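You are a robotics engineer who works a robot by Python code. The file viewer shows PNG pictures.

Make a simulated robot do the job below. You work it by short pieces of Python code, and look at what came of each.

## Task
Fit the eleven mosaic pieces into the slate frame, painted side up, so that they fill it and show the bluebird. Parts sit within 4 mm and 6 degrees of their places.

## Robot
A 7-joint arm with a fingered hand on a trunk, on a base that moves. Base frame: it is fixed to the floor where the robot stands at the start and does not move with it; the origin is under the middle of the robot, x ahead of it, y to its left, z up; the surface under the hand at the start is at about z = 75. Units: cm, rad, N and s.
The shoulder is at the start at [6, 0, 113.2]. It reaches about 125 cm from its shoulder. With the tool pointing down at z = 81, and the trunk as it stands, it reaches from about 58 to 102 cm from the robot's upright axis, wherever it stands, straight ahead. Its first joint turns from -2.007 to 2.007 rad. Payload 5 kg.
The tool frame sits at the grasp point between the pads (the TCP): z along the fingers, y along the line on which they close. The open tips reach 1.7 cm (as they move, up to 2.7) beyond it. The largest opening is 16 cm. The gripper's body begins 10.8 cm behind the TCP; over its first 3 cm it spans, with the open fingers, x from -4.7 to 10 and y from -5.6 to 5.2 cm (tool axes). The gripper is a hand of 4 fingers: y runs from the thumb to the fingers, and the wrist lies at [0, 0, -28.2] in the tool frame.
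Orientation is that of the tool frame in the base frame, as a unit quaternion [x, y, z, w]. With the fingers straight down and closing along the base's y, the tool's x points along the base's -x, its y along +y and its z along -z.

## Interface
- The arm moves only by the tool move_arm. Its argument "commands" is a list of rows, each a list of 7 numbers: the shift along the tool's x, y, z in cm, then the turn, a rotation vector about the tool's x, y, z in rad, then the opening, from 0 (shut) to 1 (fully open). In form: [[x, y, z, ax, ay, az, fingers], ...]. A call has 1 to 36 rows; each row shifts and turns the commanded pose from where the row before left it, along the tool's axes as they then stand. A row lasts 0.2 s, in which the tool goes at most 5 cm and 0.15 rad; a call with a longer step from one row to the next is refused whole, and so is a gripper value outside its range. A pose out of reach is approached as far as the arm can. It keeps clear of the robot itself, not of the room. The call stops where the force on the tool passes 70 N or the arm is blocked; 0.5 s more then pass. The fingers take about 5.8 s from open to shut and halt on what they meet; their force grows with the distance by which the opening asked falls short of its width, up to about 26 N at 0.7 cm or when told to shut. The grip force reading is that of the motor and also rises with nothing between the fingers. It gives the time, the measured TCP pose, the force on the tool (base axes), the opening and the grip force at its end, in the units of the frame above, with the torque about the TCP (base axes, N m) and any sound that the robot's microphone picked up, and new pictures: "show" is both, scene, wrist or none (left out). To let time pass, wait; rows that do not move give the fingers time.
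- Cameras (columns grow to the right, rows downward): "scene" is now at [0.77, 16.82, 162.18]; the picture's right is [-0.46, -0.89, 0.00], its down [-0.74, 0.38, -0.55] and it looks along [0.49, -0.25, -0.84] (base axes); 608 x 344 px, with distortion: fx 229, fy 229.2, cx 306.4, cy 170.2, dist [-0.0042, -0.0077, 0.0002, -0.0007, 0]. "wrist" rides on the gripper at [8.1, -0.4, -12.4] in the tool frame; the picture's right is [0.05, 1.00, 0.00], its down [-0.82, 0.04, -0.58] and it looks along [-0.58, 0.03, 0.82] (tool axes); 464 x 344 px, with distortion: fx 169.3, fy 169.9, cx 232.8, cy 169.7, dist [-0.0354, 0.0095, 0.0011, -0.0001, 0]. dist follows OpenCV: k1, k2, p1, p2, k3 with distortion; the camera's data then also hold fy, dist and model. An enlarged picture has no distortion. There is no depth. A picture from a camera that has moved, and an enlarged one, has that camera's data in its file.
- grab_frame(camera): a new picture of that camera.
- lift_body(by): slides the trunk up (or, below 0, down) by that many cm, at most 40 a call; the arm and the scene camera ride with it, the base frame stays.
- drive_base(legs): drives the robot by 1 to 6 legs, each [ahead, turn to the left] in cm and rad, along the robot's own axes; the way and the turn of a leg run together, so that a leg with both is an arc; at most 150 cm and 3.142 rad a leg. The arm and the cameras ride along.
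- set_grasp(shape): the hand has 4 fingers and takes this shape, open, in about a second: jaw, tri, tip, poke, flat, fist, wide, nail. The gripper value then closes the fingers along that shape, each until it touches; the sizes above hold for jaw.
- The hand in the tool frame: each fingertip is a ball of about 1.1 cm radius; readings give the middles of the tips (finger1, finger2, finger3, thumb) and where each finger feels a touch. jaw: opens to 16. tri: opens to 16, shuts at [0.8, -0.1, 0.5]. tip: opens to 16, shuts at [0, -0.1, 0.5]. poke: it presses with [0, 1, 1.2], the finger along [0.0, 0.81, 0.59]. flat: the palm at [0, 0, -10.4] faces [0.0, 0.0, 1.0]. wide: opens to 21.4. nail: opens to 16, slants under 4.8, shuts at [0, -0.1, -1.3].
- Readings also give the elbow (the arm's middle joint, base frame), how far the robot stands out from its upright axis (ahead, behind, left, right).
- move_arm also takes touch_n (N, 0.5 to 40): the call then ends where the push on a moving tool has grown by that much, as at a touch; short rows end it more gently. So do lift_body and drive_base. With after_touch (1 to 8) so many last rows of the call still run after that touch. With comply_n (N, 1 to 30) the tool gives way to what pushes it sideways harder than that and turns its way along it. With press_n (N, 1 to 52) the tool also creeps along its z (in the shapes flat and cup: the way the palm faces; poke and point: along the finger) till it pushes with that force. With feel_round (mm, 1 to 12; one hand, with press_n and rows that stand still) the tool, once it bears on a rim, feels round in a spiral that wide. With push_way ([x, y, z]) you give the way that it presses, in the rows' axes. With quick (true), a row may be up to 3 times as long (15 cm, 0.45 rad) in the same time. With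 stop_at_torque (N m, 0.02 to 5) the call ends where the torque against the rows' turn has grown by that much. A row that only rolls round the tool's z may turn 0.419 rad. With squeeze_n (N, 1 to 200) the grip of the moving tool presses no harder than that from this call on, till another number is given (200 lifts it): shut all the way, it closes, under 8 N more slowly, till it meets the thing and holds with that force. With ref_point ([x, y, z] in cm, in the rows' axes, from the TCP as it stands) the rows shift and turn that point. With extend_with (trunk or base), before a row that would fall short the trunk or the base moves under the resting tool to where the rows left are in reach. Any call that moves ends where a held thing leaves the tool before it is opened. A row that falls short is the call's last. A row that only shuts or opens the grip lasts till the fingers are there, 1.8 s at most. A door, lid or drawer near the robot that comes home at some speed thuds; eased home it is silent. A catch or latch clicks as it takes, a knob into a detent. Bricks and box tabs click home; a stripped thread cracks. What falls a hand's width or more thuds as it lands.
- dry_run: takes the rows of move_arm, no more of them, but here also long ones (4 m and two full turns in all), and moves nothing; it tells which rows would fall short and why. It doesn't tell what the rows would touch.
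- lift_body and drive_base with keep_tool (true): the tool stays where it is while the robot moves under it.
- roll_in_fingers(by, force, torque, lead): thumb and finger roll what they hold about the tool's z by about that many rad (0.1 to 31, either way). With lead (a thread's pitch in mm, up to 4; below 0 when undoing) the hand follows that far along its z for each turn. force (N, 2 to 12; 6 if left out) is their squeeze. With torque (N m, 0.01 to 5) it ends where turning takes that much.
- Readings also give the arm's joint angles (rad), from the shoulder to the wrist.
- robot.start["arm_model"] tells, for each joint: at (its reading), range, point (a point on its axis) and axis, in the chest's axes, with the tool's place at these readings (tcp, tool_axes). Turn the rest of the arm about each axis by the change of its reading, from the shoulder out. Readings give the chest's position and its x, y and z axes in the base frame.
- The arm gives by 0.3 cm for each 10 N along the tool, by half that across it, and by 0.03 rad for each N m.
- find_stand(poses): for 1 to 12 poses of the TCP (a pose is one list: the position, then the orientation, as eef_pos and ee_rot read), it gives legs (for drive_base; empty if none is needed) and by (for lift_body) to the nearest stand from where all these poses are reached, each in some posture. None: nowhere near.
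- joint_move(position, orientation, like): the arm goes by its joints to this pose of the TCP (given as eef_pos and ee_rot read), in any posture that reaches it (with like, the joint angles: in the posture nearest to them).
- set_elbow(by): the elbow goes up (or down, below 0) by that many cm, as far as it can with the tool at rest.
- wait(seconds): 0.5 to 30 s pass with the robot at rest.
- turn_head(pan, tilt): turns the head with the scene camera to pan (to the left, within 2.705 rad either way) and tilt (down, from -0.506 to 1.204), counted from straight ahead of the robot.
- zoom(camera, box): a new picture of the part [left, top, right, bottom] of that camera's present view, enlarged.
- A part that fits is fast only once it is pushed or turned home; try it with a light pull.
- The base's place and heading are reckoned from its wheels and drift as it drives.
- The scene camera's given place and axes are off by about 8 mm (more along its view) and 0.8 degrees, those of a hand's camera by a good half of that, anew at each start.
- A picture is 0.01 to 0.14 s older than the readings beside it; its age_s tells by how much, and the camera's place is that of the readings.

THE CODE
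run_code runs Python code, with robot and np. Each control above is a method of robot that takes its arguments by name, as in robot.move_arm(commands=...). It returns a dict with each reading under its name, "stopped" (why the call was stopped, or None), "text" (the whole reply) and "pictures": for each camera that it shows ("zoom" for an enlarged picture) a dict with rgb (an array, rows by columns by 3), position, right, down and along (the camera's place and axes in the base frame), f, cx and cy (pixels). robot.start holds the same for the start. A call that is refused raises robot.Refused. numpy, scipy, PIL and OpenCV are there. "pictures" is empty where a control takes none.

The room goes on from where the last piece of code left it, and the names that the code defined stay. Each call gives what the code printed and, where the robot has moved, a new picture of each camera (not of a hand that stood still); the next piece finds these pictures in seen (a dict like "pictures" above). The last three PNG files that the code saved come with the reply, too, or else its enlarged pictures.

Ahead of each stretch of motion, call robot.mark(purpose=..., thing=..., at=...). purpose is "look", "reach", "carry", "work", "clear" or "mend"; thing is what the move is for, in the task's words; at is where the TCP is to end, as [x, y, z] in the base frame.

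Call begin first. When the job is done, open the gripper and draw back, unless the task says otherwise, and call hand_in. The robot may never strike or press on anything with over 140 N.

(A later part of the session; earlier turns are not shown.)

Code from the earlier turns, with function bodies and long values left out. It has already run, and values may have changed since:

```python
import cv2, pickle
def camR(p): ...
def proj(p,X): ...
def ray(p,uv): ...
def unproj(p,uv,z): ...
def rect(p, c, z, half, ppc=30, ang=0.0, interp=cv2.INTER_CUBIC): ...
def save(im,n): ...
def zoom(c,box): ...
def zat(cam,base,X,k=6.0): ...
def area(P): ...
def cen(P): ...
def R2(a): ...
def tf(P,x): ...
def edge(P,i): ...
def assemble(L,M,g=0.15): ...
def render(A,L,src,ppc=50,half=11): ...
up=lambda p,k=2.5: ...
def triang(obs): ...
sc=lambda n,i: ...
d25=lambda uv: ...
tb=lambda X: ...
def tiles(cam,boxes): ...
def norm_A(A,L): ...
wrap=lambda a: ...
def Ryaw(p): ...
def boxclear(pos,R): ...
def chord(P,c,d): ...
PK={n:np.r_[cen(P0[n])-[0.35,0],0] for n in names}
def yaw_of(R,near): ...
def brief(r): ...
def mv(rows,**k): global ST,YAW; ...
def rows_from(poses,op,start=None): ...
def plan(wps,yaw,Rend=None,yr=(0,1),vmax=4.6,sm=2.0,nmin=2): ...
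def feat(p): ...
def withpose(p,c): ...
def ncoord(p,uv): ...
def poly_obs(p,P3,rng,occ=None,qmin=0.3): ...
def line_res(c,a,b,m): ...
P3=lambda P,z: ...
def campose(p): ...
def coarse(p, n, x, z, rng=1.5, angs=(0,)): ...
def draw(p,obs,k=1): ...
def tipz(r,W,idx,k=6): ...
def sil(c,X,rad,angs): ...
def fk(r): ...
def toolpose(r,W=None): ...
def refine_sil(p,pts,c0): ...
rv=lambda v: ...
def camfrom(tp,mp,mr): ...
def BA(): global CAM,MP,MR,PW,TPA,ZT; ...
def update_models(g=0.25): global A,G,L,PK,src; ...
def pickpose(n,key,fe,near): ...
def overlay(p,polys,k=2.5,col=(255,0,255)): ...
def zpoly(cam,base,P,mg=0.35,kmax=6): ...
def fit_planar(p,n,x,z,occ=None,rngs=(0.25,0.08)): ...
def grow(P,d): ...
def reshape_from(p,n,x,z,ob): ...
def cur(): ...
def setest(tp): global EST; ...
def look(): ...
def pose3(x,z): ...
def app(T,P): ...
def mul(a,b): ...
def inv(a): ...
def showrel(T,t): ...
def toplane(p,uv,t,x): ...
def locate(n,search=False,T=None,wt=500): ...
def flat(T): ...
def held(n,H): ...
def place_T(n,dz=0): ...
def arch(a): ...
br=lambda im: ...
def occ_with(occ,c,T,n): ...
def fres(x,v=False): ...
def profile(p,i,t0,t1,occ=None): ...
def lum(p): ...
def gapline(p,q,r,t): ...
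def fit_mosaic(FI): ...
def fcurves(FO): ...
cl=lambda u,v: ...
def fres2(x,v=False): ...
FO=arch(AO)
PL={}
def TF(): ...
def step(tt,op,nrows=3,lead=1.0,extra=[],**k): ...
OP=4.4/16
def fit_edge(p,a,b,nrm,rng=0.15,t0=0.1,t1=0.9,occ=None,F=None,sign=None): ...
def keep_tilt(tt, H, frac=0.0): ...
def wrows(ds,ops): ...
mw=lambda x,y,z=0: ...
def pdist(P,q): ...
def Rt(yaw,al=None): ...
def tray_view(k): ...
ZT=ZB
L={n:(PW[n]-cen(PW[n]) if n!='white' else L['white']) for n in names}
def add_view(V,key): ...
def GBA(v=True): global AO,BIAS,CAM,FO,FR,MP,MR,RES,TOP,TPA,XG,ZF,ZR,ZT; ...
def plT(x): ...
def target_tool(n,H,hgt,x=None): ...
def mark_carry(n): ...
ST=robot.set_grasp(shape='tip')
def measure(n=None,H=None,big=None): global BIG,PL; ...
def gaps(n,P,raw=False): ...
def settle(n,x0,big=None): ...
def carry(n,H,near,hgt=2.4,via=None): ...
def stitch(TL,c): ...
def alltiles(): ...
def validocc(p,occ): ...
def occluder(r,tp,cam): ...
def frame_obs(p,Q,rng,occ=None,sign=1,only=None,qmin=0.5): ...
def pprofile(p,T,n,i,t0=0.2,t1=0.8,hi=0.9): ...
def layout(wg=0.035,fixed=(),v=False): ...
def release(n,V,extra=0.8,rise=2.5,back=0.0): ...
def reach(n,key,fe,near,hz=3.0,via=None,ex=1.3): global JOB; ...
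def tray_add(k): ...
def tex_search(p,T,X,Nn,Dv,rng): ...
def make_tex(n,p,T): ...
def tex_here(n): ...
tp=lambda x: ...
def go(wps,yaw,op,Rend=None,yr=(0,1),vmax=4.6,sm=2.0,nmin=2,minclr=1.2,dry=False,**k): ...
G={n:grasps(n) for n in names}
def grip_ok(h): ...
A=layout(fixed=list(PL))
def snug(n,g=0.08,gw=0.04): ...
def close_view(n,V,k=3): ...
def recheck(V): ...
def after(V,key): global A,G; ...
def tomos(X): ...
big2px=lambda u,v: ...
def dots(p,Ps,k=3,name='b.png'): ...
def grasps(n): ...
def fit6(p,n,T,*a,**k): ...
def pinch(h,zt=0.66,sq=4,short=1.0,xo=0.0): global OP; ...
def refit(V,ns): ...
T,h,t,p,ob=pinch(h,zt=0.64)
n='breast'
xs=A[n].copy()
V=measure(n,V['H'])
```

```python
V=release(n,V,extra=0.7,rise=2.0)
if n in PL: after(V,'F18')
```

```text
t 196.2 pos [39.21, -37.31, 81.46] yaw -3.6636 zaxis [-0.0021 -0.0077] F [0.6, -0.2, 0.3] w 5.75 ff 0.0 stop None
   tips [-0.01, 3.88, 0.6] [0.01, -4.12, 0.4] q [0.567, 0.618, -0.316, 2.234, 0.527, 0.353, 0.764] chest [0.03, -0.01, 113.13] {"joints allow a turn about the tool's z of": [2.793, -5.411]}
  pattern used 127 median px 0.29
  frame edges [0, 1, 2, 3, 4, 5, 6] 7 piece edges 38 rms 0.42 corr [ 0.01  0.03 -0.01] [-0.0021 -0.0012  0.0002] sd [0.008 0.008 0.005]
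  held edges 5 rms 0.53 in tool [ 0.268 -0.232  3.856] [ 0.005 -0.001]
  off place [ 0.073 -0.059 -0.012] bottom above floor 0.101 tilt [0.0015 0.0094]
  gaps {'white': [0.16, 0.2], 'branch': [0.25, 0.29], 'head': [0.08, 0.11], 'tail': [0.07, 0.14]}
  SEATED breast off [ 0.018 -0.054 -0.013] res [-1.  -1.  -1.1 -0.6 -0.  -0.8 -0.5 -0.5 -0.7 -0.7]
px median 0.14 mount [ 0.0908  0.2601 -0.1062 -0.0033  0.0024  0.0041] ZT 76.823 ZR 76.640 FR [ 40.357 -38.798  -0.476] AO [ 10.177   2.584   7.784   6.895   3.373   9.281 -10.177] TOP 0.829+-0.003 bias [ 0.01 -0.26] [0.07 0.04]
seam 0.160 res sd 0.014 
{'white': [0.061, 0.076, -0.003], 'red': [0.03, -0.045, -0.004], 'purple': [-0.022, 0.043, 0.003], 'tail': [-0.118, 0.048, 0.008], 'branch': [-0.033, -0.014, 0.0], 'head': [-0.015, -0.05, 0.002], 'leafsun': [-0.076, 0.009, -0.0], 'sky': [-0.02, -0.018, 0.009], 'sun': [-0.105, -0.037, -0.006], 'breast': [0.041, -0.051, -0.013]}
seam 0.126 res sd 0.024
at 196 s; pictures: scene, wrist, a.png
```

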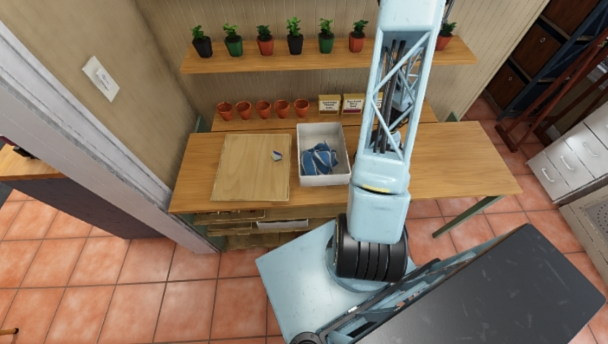

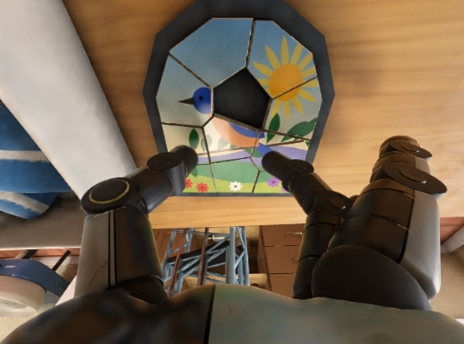

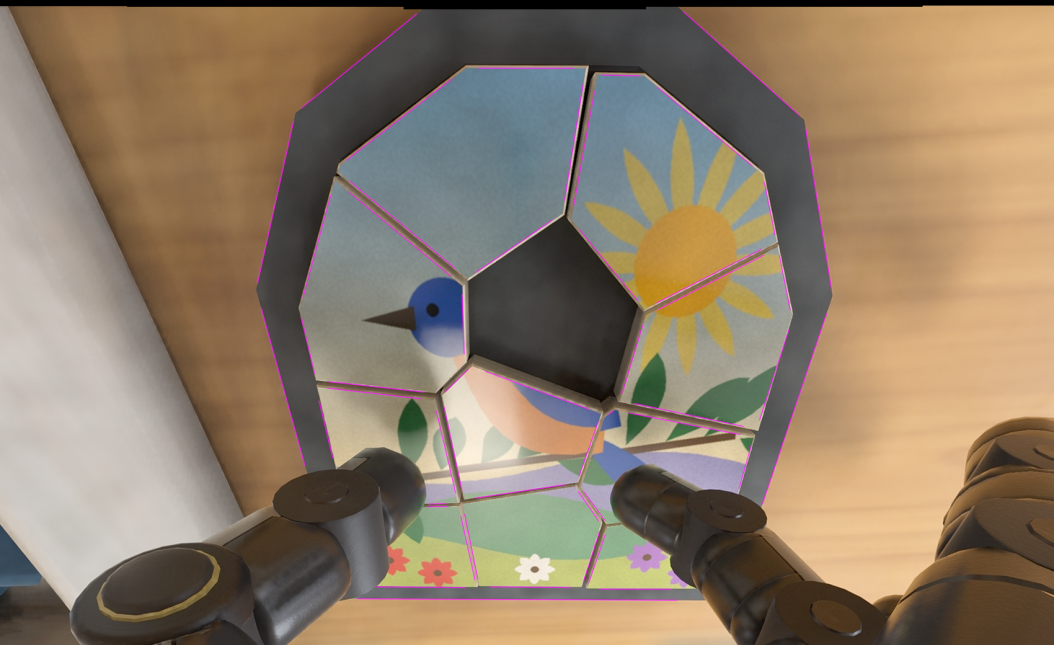

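```python
n='wing'
print(gaps(n,tf(L[n],A[n]))); 
for k,g in G[n].items(): print(k,{kk:(np.round(v,2).tolist() if not isinstance(v,(str,dict)) else v) for kk,v in g.items()})
print(tf(L[n],A[n]).round(2))
```

```text
{'tail': [0.24, 0.24], 'head': [0.13, 0.14], 'sky': [0.11, 0.15], 'sun': [0.1, 0.1], 'breast': [0.14, 0.08], 'leafsun': [0.14, 0.15]}
(2, 5) {'cost': 6.77, 'an': 0.82, 'c': [0.01, -0.13], 'w': 5.16, 'ang': 4.51, 'com': 0.03, 'mg': 0.79, 'e': [5, 2]}
(1, 4) {'cost': 13.29, 'an': 1.95, 'c': [0.19, 0.2], 'w': 4.11, 'ang': 13.06, 'com': 0.01, 'mg': 1.4, 'e': [4, 1]}
[[ 0.12 -2.41]
 [-0.17 -2.07]
 [ 1.41  2.43]
 [ 3.69  2.34]
 [ 5.34 -0.44]
 [ 2.94 -2.89]]
at 196 s; pictures: none, as the robot has not moved
```

```python
r=reach('wing',(2,5),5,-0.75,ex=1.0)
T,h,t,p,ob=tray_add('W13'); tex_here('wing')
```

```text
rows 24 box clearance 3.1
t 201.5 pos [63.88, 0.24, 79.7] yaw -0.7536 zaxis [0.0129 0.0164] F [-0.3, 0.0, 0.0] w 6.19 ff 0.1 stop None
   tips [0.03, 4.14, 0.55] [0.04, -4.4, 0.41] q [0.197, 0.716, 0.237, 2.039, -0.346, 0.412, -0.517] chest [0.02, -0.0, 113.11] {"joints allow a turn about the tool's z of": [4.887, -3.142]}
  match 0.95 [-0.05  0.   -0.  ]
  tool [63.85  0.34 79.65] piece [63.67  0.51 76.85] res [ 0.1  0.1 -0.1  0.4 -0.2 -0.2  0.2  0.2 -0.1 -0.1  0.2 -0.7]
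  in tool: pos [ 0.244 -0.058  2.805] normal [0.004 0.021] yaw 0.7513
px median 0.14 mount [ 0.0915  0.2612 -0.1066 -0.0033  0.0024  0.004 ] ZT 76.825 ZR 76.641 FR [ 40.357 -38.798  -0.476] AO [ 10.177   2.584   7.784   6.895   3.373   9.281 -10.177] TOP 0.829+-0.003 bias [-0.01 -0.26] [0.07 0.04]
  res {'wing': 0.18}
  match 0.95 [-0.05  0.    0.  ]
  tool [63.85  0.34 79.65] piece [63.67  0.52 76.85] res [-0.  -0.  -0.2  0.2 -0.2  0.1  0.1 -0.   0.  -0.1  0.7 -0.5]
  in tool: pos [ 0.249 -0.055  2.801] normal [0.004 0.021] yaw 0.7510
  pattern points 90
at 202 s; pictures: scene, wrist, a.png
```

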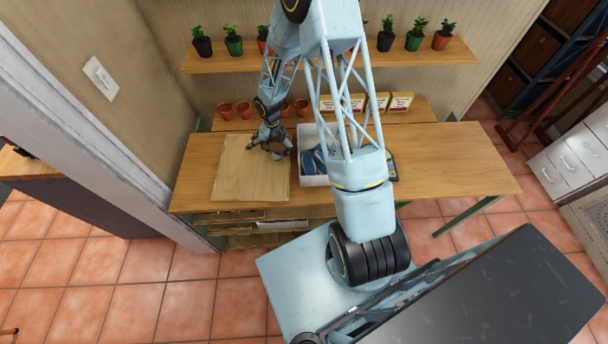

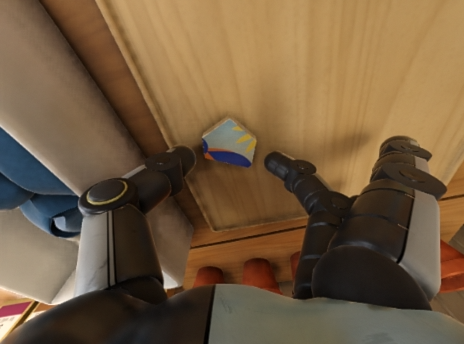

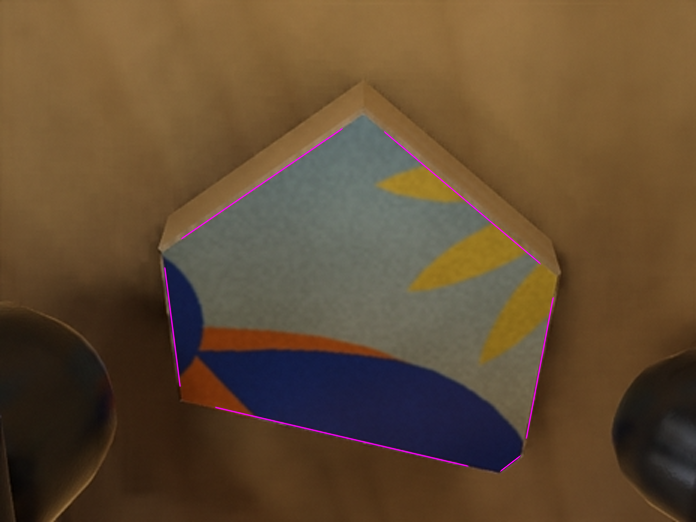

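```python
A=layout(fixed=list(PL)); print(gaps('wing',tf(L['wing'],A['wing'])))
h=mul(inv(TPA['W13']),pose3(PK['wing'],ZT)); print(h[0].round(2))
T,h,t,p,ob=pinch(h,zt=0.64)
print(h[0].round(3),h[1].round(3),ST.get('touch'))
grip_ok(h)
```

```text
seam 0.126 res sd 0.022 
{'tail': [0.25, 0.25], 'head': [0.13, 0.14], 'sky': [0.11, 0.16], 'sun': [0.11, 0.11], 'breast': [0.14, 0.08], 'leafsun': [0.14, 0.15]}
[ 0.25 -0.05  2.81]
  d [ 0.15 -0.04  2.16] turn [ 0.     0.    -0.001]
t 202.5 pos [63.65, 0.26, 77.62] yaw -0.7536 zaxis [0.0129 0.0164] F [-0.3, 0.0, -0.3] w 6.19 ff 0.1 stop None
   tips [0.03, 4.14, 0.55] [0.04, -4.4, 0.41] q [0.182, 0.749, 0.218, 2.037, -0.356, 0.377, -0.504] chest [0.04, -0.0, 113.11] {"joints allow a turn about the tool's z of": [4.887, -3.142]}
  match 0.93 [-0.1  0.1  0. ]
  pattern used 90 median px 0.05
  tool [63.68  0.43 77.65] piece [63.6   0.5  76.84] res [ 0.   0.  -0.3 -0.2 -0.  -0.8  0.4 -0.   0.1  0.1 -0.8  0.1]
  in tool: pos [ 0.099 -0.019  0.803] normal [0.003 0.022] yaw 0.7521
  d [-0.   -0.01  0.16] turn [ 0.     0.    -0.002]
t 204.1 pos [63.74, 0.43, 77.55] yaw -0.7536 zaxis [0.0129 0.0164] F [-0.5, 0.1, -0.1] w 4.93 ff 4.1 stop None
   tips [-0.01, 3.41, 0.62] [0.02, -3.72, 0.45] q [0.178, 0.75, 0.215, 2.037, -0.358, 0.375, -0.503] chest [0.02, 0.01, 113.11] {'mean force': [0.13, -0.18, 0.54], 'touch': [None, [-0.04, 2.63, 0.61], None, [0.0, -3.0, 0.9]], "joints allow a turn about the tool's z of": [4.887, -3.142]}
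  match 0.92 [0.   0.05 0.  ]
  pattern used 87 median px 0.07
  tool [63.75  0.42 77.52] piece [63.72  0.53 76.88] res [-0.1 -0.1  0.1 -0.9  0.   0.1  0.2 -0.1]
  in tool: pos [0.093 0.041 0.647] normal [0.003 0.018] yaw 0.7522
[0.093 0.041 0.647] [[-0.73   0.683  0.003]
 [ 0.683  0.73   0.018]
 [ 0.01   0.015 -1.   ]] [None, [-0.04, 2.63, 0.61], None, [0.0, -3.0, 0.9]]
at 204 s; pictures: scene, wrist, a.png
```

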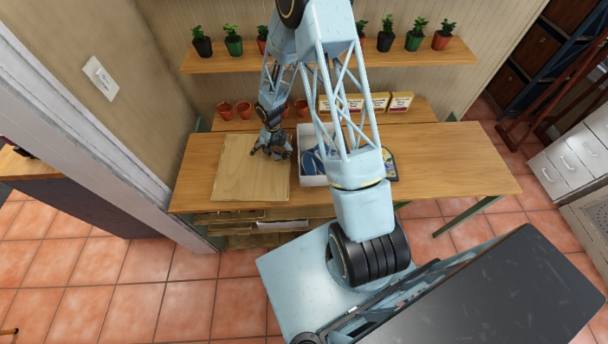

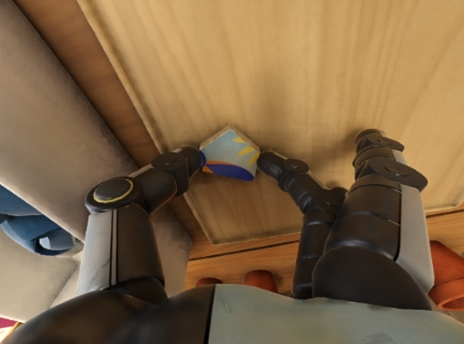

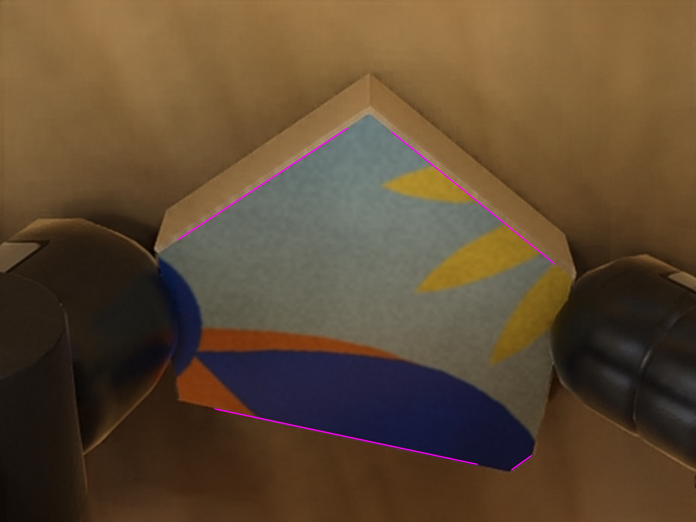

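```python
n='wing'
mark_carry(n); r=carry(n,h,-3.72,2.6)
V=measure(n,h)
```

```text
[ 42.39 -40.1   80.71] -3.7334020221933844
rows 24 box clearance 3.4
t 209.4 pos [42.49, -40.27, 80.84] yaw -3.7345 zaxis [-0.0045 -0.0216] F [0.3, -0.3, -0.5] w 4.94 ff 3.9 stop None
   tips [-0.05, 3.52, 0.61] [0.02, -3.72, 0.45] q [0.525, 0.679, -0.356, 2.131, 0.538, 0.405, 0.855] chest [0.01, -0.0, 113.11] {'touch': [None, [0.06, 2.62, 0.7], None, [0.15, -2.67, 0.59]], "joints allow a turn about the tool's z of": [2.793, -5.411]}
  pattern used 89 median px 0.19
  frame edges [0, 1, 2, 3, 4, 5, 6] 7 piece edges 38 rms 0.36 corr [-0.08  0.   -0.07] [-0.0007 -0.0009 -0.0004] sd [0.006 0.006 0.006]
  placed leafsun changed by [ 0.002  0.005 -0.01 ] edges 3
  held edges 6 rms 0.88 in tool [0.123 0.059 0.61 ] [0.006 0.012]
  off place [ 0.138 -0.129  0.002] bottom above floor 2.660 tilt [-0.0005  0.0076]
  gaps {'tail': [0.26, 0.27], 'head': [0.27, 0.26], 'sky': [0.07, 0.11], 'sun': [-0.09, -0.09], 'breast': [0.34, 0.27], 'leafsun': [0.03, 0.01]}
at 209 s; pictures: scene, wrist, a.png
```

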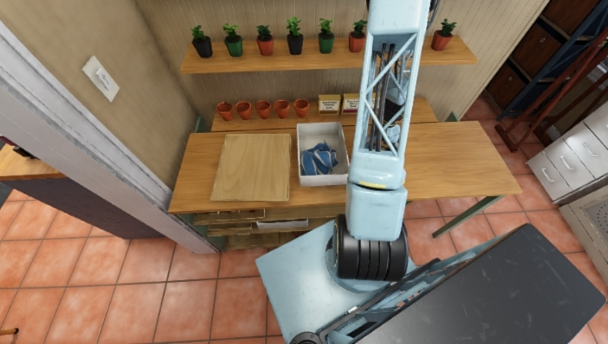

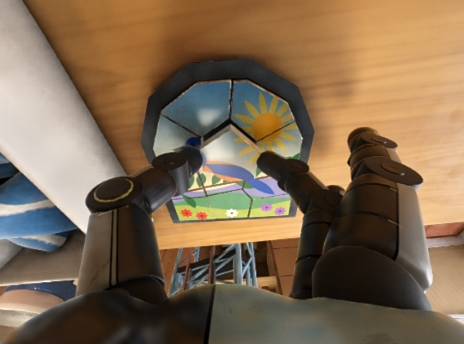

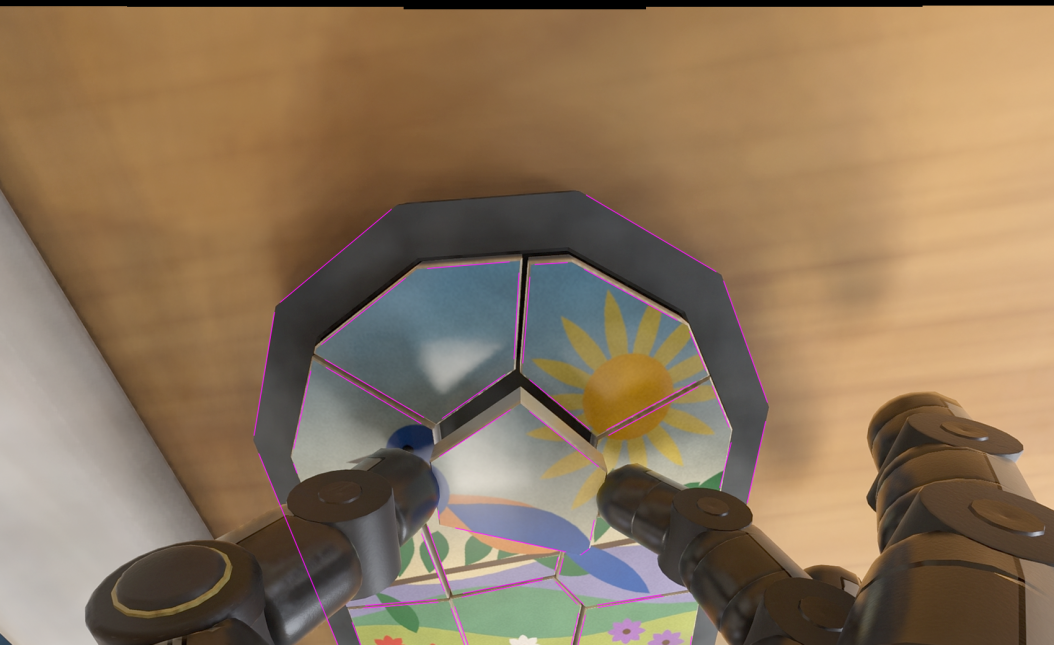

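```python
from scipy.optimize import minimize
def centre(n):
    f=lambda x:np.log(np.sum(np.exp(-60*np.concatenate(list(gaps(n,tf(L[n],x),True).values())))))
    x=minimize(f,A[n],method='Nelder-Mead',options=dict(xatol=1e-4,fatol=1e-5,initial_simplex=A[n]+np.r_[np.zeros((1,3)),np.diag([.02,.02,.005])])).x; print((x-A[n]).round(3),gaps(n,tf(L[n],x))); return x
xs=centre(n)
step(keep_tilt(target_tool(n,V['H'],1.75,xs),V['H']),OP,3,1.3)
V=measure(n,V['H'])
```

```text
[-0.009  0.002 -0.005] {'tail': [0.24, 0.25], 'head': [0.13, 0.14], 'sky': [0.11, 0.17], 'sun': [0.1, 0.12], 'breast': [0.13, 0.1], 'leafsun': [0.13, 0.13]}
  step [-0.067  0.191 -0.911] [ 0.     -0.     -0.0072]
t 210.4 pos [42.46, -40.12, 79.76] yaw -3.7383 zaxis [-0.0078 -0.0185] F [-0.4, 1.1, -0.8] w 4.94 ff 4.0 stop None
   tips [-0.05, 3.52, 0.61] [0.02, -3.72, 0.45] q [0.536, 0.695, -0.342, 2.133, 0.552, 0.387, 0.85] chest [0.03, -0.0, 113.11] {'touch': [None, [0.04, 2.58, 0.75], None, [0.08, -2.71, 0.67]], "joints allow a turn about the tool's z of": [2.793, -5.411]}
  pattern used 89 median px 0.19
  frame edges [0, 1, 2, 3, 4, 5, 6] 7 piece edges 36 rms 0.35 corr [-0.05 -0.    0.03] [-0.0009 -0.0006 -0.0024] sd [0.005 0.005 0.005]
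  held edges 6 rms 0.65 in tool [0.136 0.059 0.588] [0.002 0.009]
  off place [-0.002 -0.007 -0.004] bottom above floor 1.716 tilt [-0.0024  0.0109]
  gaps {'tail': [0.24, 0.24], 'head': [0.15, 0.16], 'sky': [0.11, 0.17], 'sun': [0.08, 0.1], 'breast': [0.16, 0.11], 'leafsun': [0.11, 0.1]}
at 210 s; pictures: scene, wrist, a.png
```

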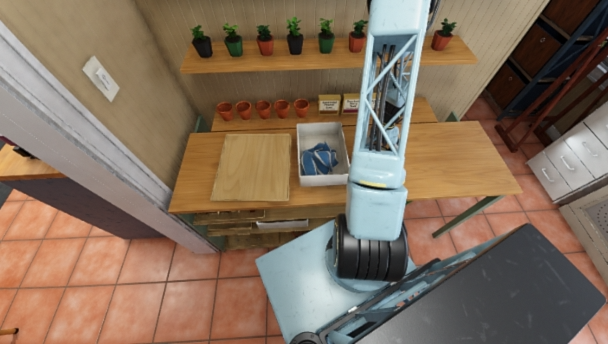

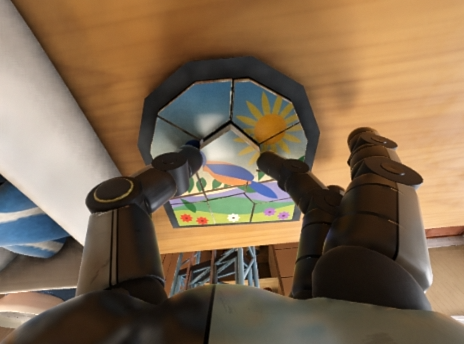

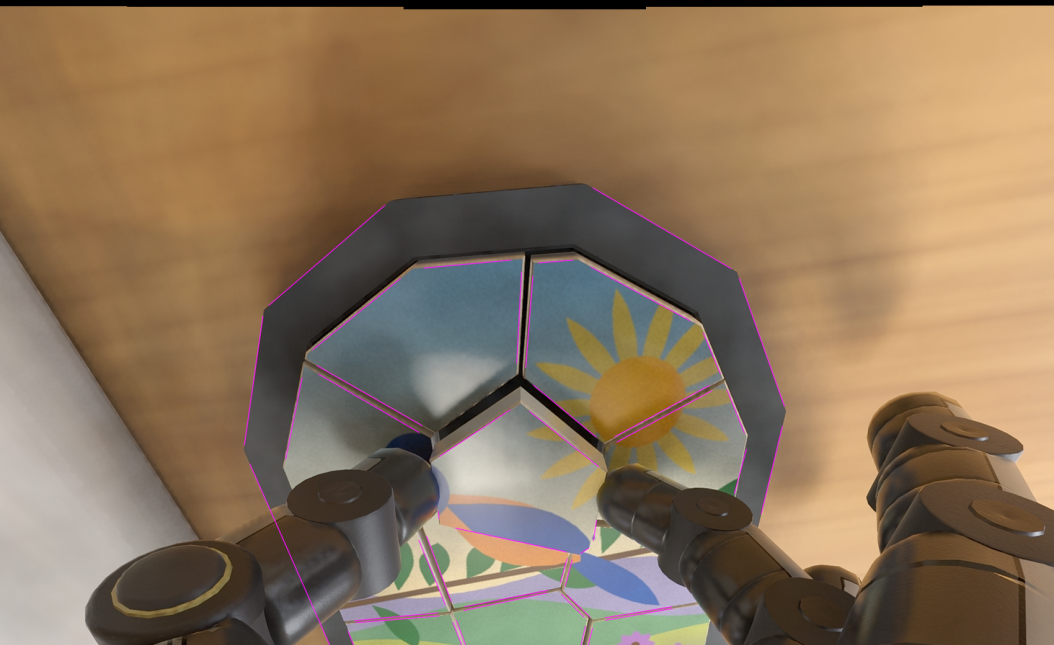

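```python
print([(m['i'],m['d'].round(3).tolist(),round(m['q'],2)) for m in V['obh']])
pz=close_view(n,V,3)
```

```text
[(0, [-0.003, -0.017], 0.71), (1, [-0.002, 0.018], 0.82), (2, [0.033, 0.01], 0.8), (3, [0.005, 0.005], 0.85), (4, [-0.006, 0.01], 0.76), (5, [0.013, 0.061], 0.45)]
[(0, [-0.013, -0.029], 0.74), (1, [-0.005, 0.01], 0.81), (3, [-0.006, -0.011], 0.86), (4, [-0.013, 0.002], 0.76), (5, [-0.0, 0.068], 0.49)]
at 210 s; pictures: b.png
```

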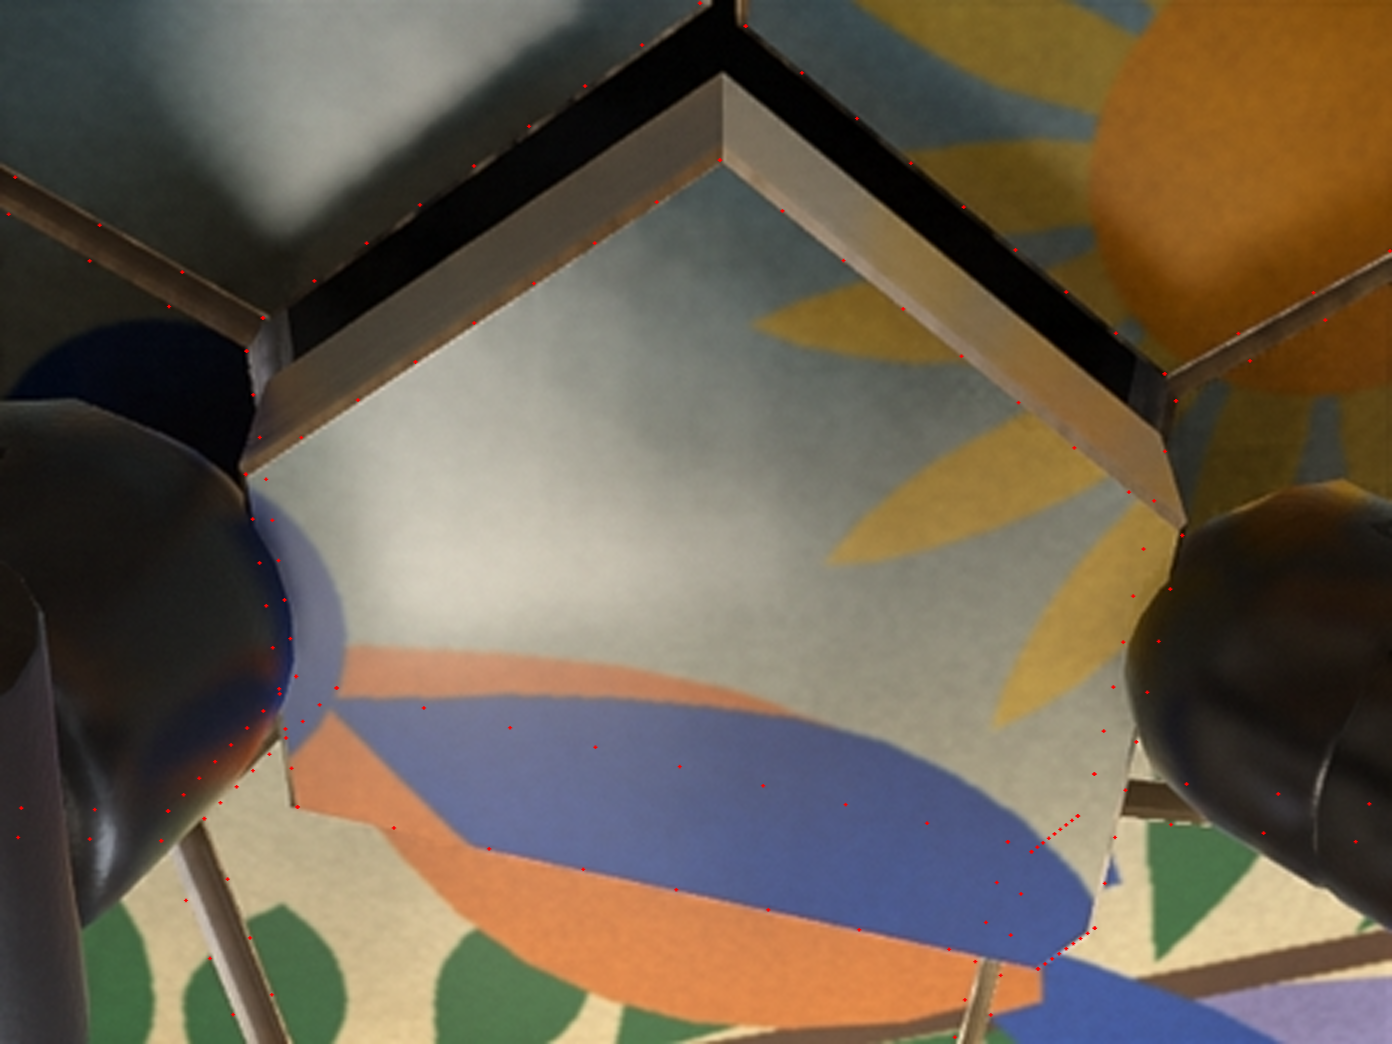

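```python
step(keep_tilt(target_tool(n,V['H'],1.25,xs+[0,0.01,0]),V['H']),OP,3,1.3)
V=measure(n,V['H'])
```

```text
step [ 0.006  0.03  -0.466] [-0.     -0.     -0.0011]
t 211.3 pos [42.33, -39.93, 79.53] yaw -3.7383 zaxis [-0.0072 -0.0166] F [0.1, 0.0, -0.1] w 4.94 ff 4.3 stop None
   tips [-0.05, 3.52, 0.61] [0.02, -3.72, 0.45] q [0.541, 0.7, -0.335, 2.135, 0.555, 0.379, 0.845] chest [0.02, -0.02, 113.11] {'touch': [None, [0.03, 2.62, 0.73], None, [-0.03, -2.72, 0.65]], "joints allow a turn about the tool's z of": [2.793, -5.411]}
  pattern used 89 median px 0.18
  frame edges [0, 1, 2, 3, 4, 5] 6 piece edges 37 rms 0.36 corr [ 0.   -0.1  -0.07] [-0.0017 -0.0011 -0.0002] sd [0.006 0.005 0.005]
  held edges 6 rms 0.88 in tool [0.133 0.059 0.593] [0.003 0.012]
  off place [-0.064  0.033 -0.003] bottom above floor 1.338 tilt [-0.0025  0.0073]
  gaps {'tail': [0.22, 0.22], 'head': [0.11, 0.11], 'sky': [0.14, 0.2], 'sun': [0.16, 0.17], 'breast': [0.09, 0.03], 'leafsun': [0.14, 0.12]}
at 211 s; pictures: scene, wrist, a.png
```

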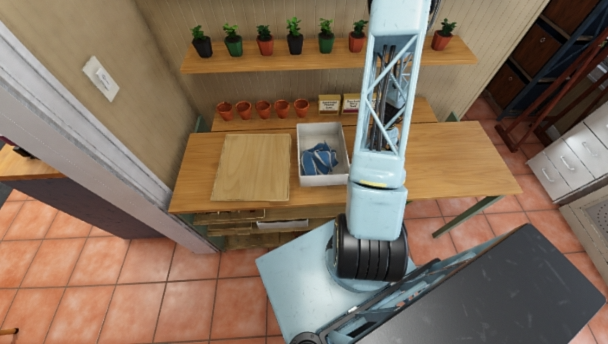

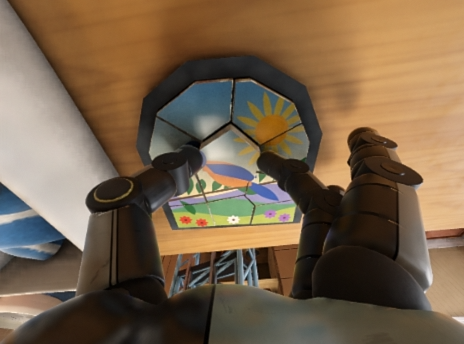

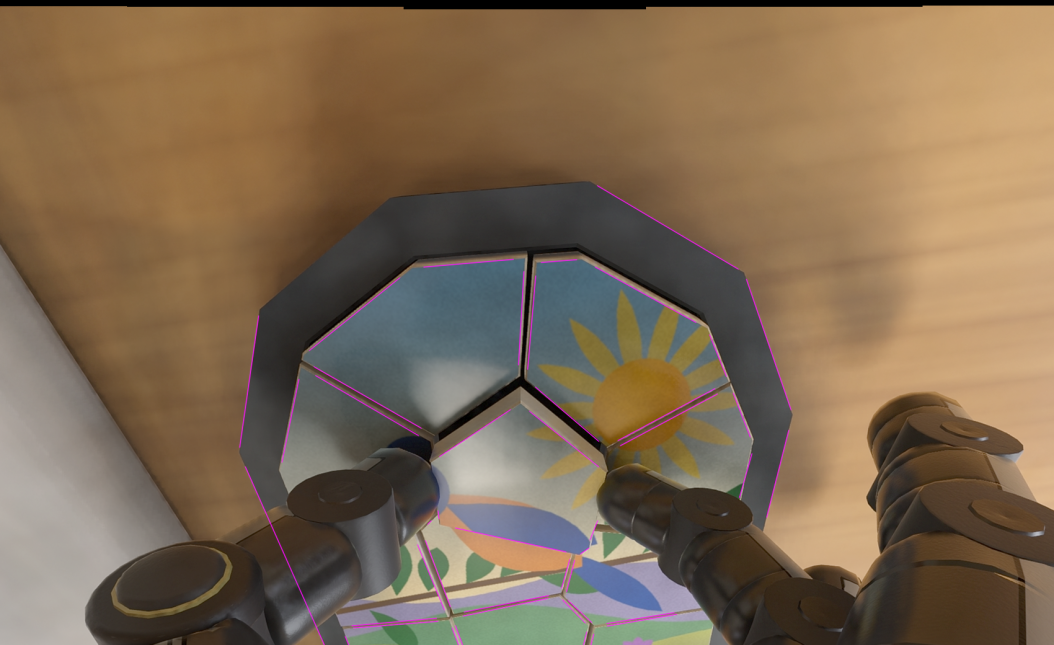

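```python
step(keep_tilt(target_tool(n,V['H'],1.22,xs+[0.01,0.01,0]),V['H']),OP,2,1.3)
V=measure(n,V['H'])
```

```text
step [ 0.05  -0.042 -0.119] [-0.      0.     -0.0028]
t 212.1 pos [42.35, -40.0, 79.46] yaw -3.7383 zaxis [-0.0047 -0.0153] F [-0.6, -0.8, 3.6] w 4.94 ff 4.1 stop None
   tips [-0.05, 3.52, 0.61] [0.02, -3.72, 0.45] q [0.546, 0.702, -0.332, 2.131, 0.555, 0.382, 0.841] chest [0.0, -0.0, 113.11] {'touch': [None, [0.0, 2.59, 0.71], None, [-0.1, -3.41, 1.24]], "joints allow a turn about the tool's z of": [2.618, -5.411]}
  pattern used 89 median px 0.18
  frame edges [0, 1, 2, 3, 4, 5, 6] 7 piece edges 37 rms 0.36 corr [ 0.02  0.02 -0.01] [-0.0007 -0.0013  0.0002] sd [0.005 0.005 0.005]
  held edges 6 rms 0.66 in tool [0.13  0.076 0.596] [0.004 0.015]
  off place [-0.029  0.049 -0.001] bottom above floor 1.303 tilt [-0.0017 -0.    ]
  gaps {'tail': [0.26, 0.26], 'head': [0.09, 0.08], 'sky': [0.1, 0.15], 'sun': [0.16, 0.16], 'breast': [0.11, 0.05], 'leafsun': [0.17, 0.14]}
at 212 s; pictures: scene, wrist, a.png
```

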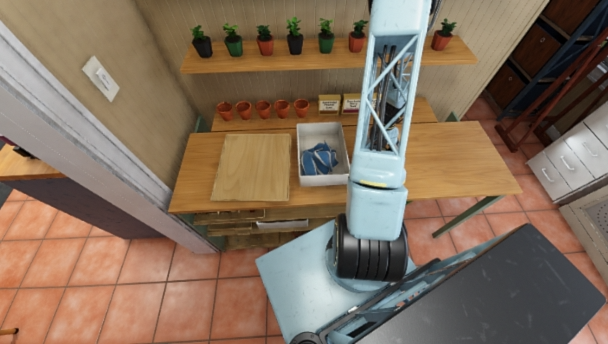

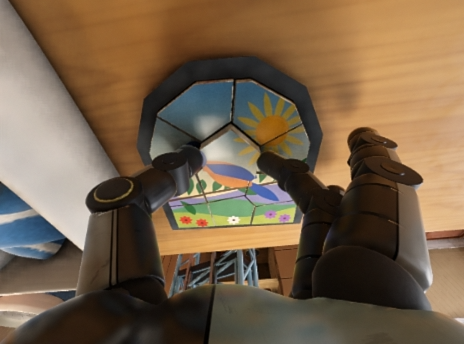

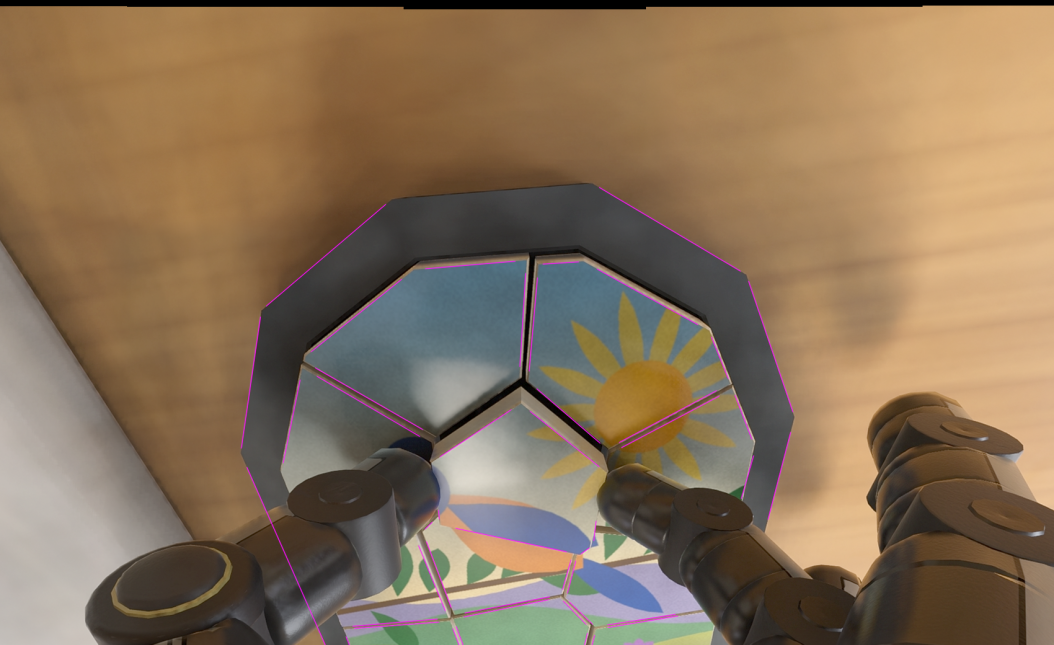

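```python
V=release(n,V,extra=0.6,rise=2.0)
if n in PL: after(V,'F19')
```

```text
t 214.5 pos [42.4, -39.81, 81.33] yaw -3.7402 zaxis [-0.0059 -0.0191] F [0.6, -0.1, 0.1] w 5.85 ff 0.1 stop None
   tips [-0.07, 4.01, 0.66] [0.05, -4.17, 0.37] q [0.515, 0.668, -0.365, 2.138, 0.536, 0.41, 0.864] chest [0.03, -0.02, 113.1] {"joints allow a turn about the tool's z of": [2.618, -5.411]}
  pattern used 90 median px 0.32
  frame edges [0, 1, 2, 3, 4, 5] 7 piece edges 39 rms 0.32 corr [ 0.    0.   -0.06] [-0.0007 -0.0009  0.0002] sd [0.007 0.007 0.006]
  held edges 6 rms 0.45 in tool [0.172 0.133 3.637] [0.009 0.008]
  off place [ 0.049  0.014 -0.01 ] bottom above floor 0.097 tilt [0.0028 0.0111]
  gaps {'tail': [0.28, 0.29], 'head': [0.13, 0.15], 'sky': [0.05, 0.13], 'sun': [0.05, 0.09], 'breast': [0.18, 0.17], 'leafsun': [0.14, 0.13]}
  SEATED wing off [-0.002  0.017 -0.009] res [-0.7 -0.7 -1.3 -0.7 -1.1 -1.  -0.8 -0.3 -0.3 -0.7 -1.3 -0.8]
   refit breast [ 0.008 -0.002  0.01 ] 5 [-0.8 -0.1 -1.3 -0.2  0.  -1.5  0.2 -1.4 -1.2 -0.4]
px median 0.14 mount [ 0.0911  0.2618 -0.1075 -0.0033  0.0024  0.004 ] ZT 76.826 ZR 76.643 FR [ 40.356 -38.799  -0.477] AO [ 10.177   2.584   7.784   6.896   3.373   9.281 -10.177] TOP 0.831+-0.003 bias [-0.12 -0.27] [0.07 0.04]
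seam 0.167 res sd 0.013 
{'white': [0.063, 0.078, -0.003], 'red': [0.033, -0.044, -0.004], 'purple': [-0.02, 0.046, 0.003], 'tail': [-0.118, 0.052, 0.008], 'branch': [-0.033, -0.015, 0.001], 'head': [-0.019, -0.051, 0.002], 'leafsun': [-0.078, 0.006, -0.005], 'sky': [-0.023, -0.018, 0.01], 'sun': [-0.107, -0.035, -0.005], 'breast': [0.028, -0.056, 0.003], 'wing': [-0.006, -0.001, -0.012]}
at 214 s; pictures: scene, wrist, a.png
```

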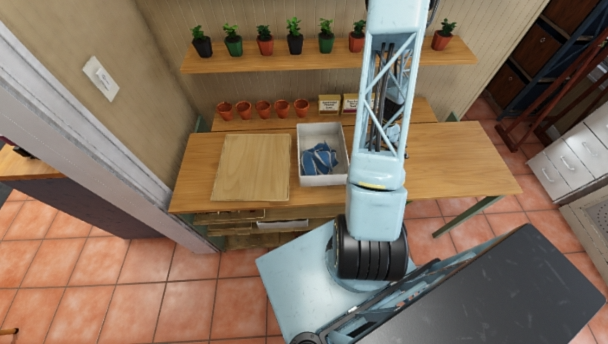

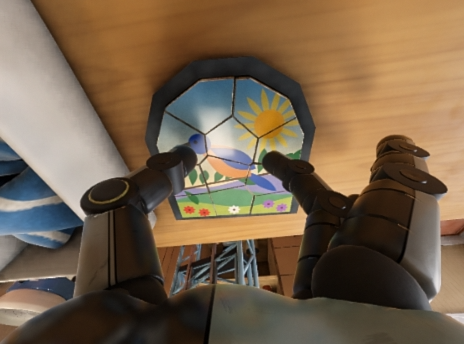

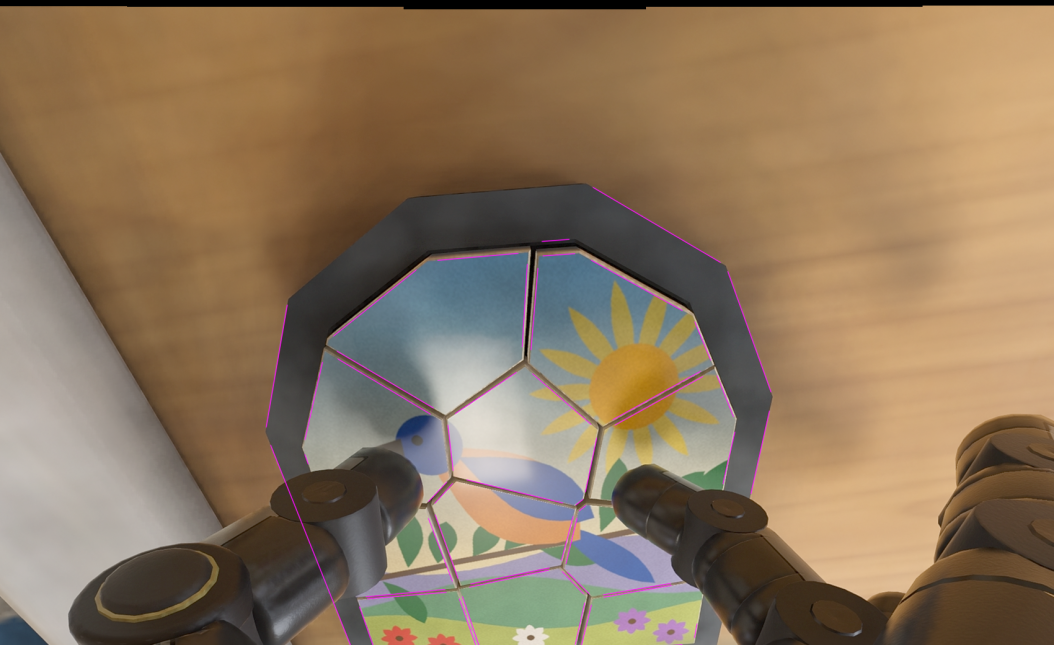

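```python
z=robot.zoom(camera='wrist',box=[130,50,330,230]); im=z['pictures']['zoom']['rgb']; print(im.shape)
p=V['p']; print(p['rgb'].shape)
q=proj(p,app(TF(),P3(FO,0))); x0,y0=(q.min(0)-20).astype(int); x1,y1=(q.max(0)+20).astype(int)
save(cv2.resize(br(p['rgb'][max(y0,0):y1,x0:x1]),None,fx=1.5,fy=1.5,interpolation=cv2.INTER_CUBIC),'b.png')
print(robot.start['eef_pos'],robot.start['ee_rot'])
```

```text
(348, 464, 3)
(1400, 2400, 3)
[62.06, -15.39, 97.53] [0.0, 1.0, 0.0, 0.0]
at 214 s; pictures: b.png
```

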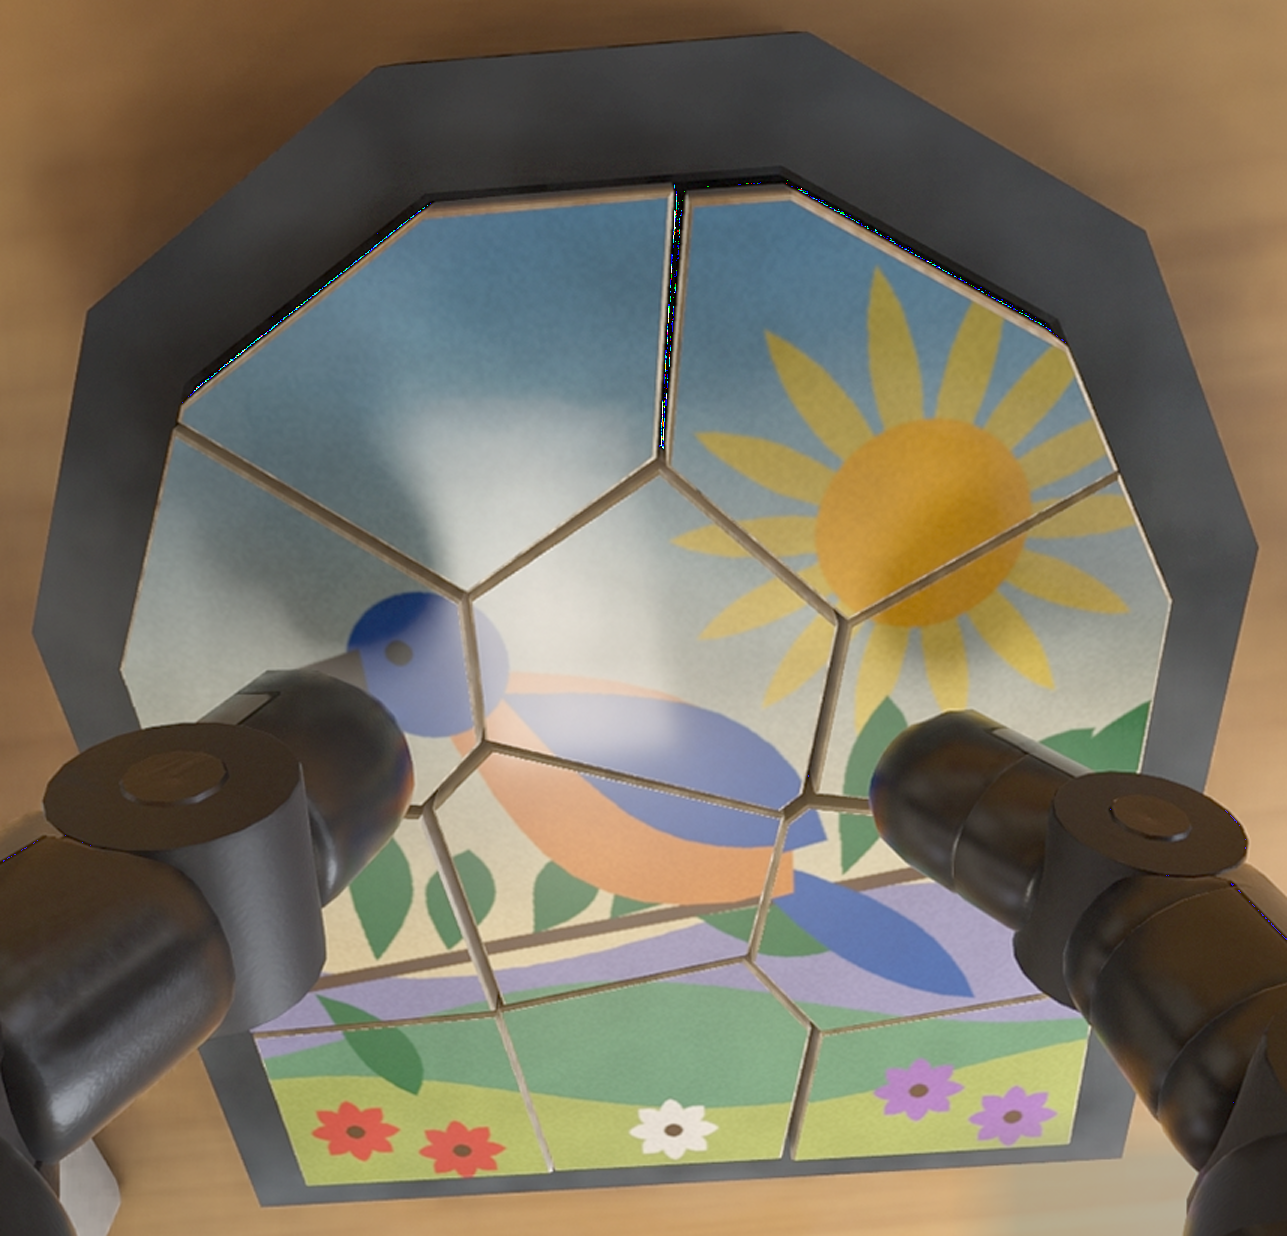

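```python
p0,R0=cur(); end=[float(p0[0]),float(p0[1]),97.0]
robot.mark(purpose='clear',thing='mosaic in the slate frame',at=end)
dz=(97.0-p0[2])*np.array([0.08,0.14,0.18,0.18,0.16,0.13,0.09,0.04])
rows=wrows([[0,0,d] for d in dz],[8,10,12,14,16,16,16,16])
print(robot.dry_run(commands=[[float(x) for x in q] for q in rows])['text'])
r=mv(rows)
z=robot.zoom(camera='wrist',box=[172,50,292,140]); save(cv2.resize(z['pictures']['zoom']['rgb'],None,fx=2,fy=2,interpolation=cv2.INTER_CUBIC),'b.png')
```

```text
every row is in reach
fingertips at the last pose, as now bent (base frame): [[37.9, -51.8, 98.6], [40.1, -43.3, 96.4], [33.0, -48.4, 98.6], [44.8, -36.5, 96.5]]
t 216.6 pos [42.4, -39.99, 97.11] yaw -3.7402 zaxis [-0.0059 -0.0191] F [-0.4, -0.5, -0.8] w 13.41 ff 0.0 stop None
   tips [0.02, 8.21, 0.63] [0.02, -8.06, 0.46] q [0.328, 0.415, -0.586, 2.108, 0.328, 0.698, 1.042] chest [0.01, -0.0, 113.11] {"joints allow a turn about the tool's z of": [2.618, -5.236]}
at 217 s; pictures: scene, wrist, b.png
```

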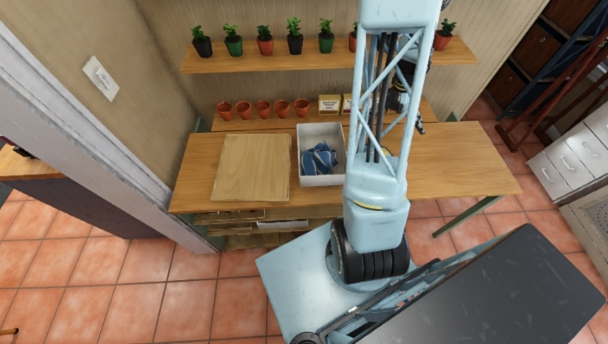

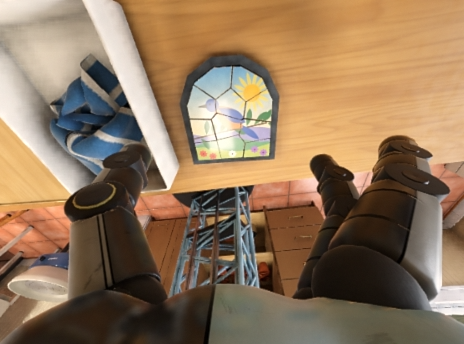

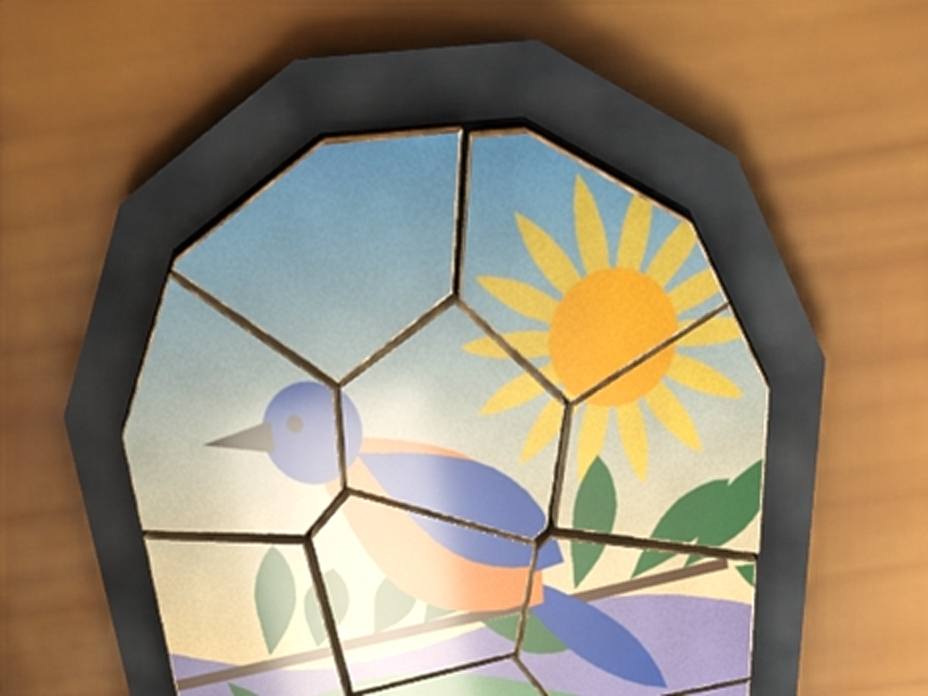

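```python
z=robot.zoom(camera='wrist',box=[150,46,314,170]); save(cv2.resize(z['pictures']['zoom']['rgb'],None,fx=2,fy=2,interpolation=cv2.INTER_CUBIC),'b.png')
for k in PL:
    d=PL[k]-A[k]; print('%-8s %.1f mm  %.1f deg'%(k,10*np.hypot(*d[:2]),np.degrees(wrap(d[2]))))
a=robot.start['pictures']['scene']['rgb']; b=robot.grab_frame(camera='scene')['pictures']['scene']['rgb']
save(cv2.resize(np.vstack([a,b]),None,fx=1.6,fy=1.6,interpolation=cv2.INTER_CUBIC),'c.png')
```

```text
white    1.0 mm  -0.2 deg
red      0.5 mm  -0.3 deg
purple   0.5 mm  0.2 deg
tail     1.3 mm  0.5 deg
branch   0.4 mm  0.0 deg
head     0.5 mm  0.1 deg
leafsun  0.8 mm  -0.3 deg
sky      0.3 mm  0.6 deg
sun      1.1 mm  -0.3 deg
breast   0.6 mm  0.2 deg
wing     0.1 mm  -0.7 deg
at 217 s; pictures: b.png, c.png
```

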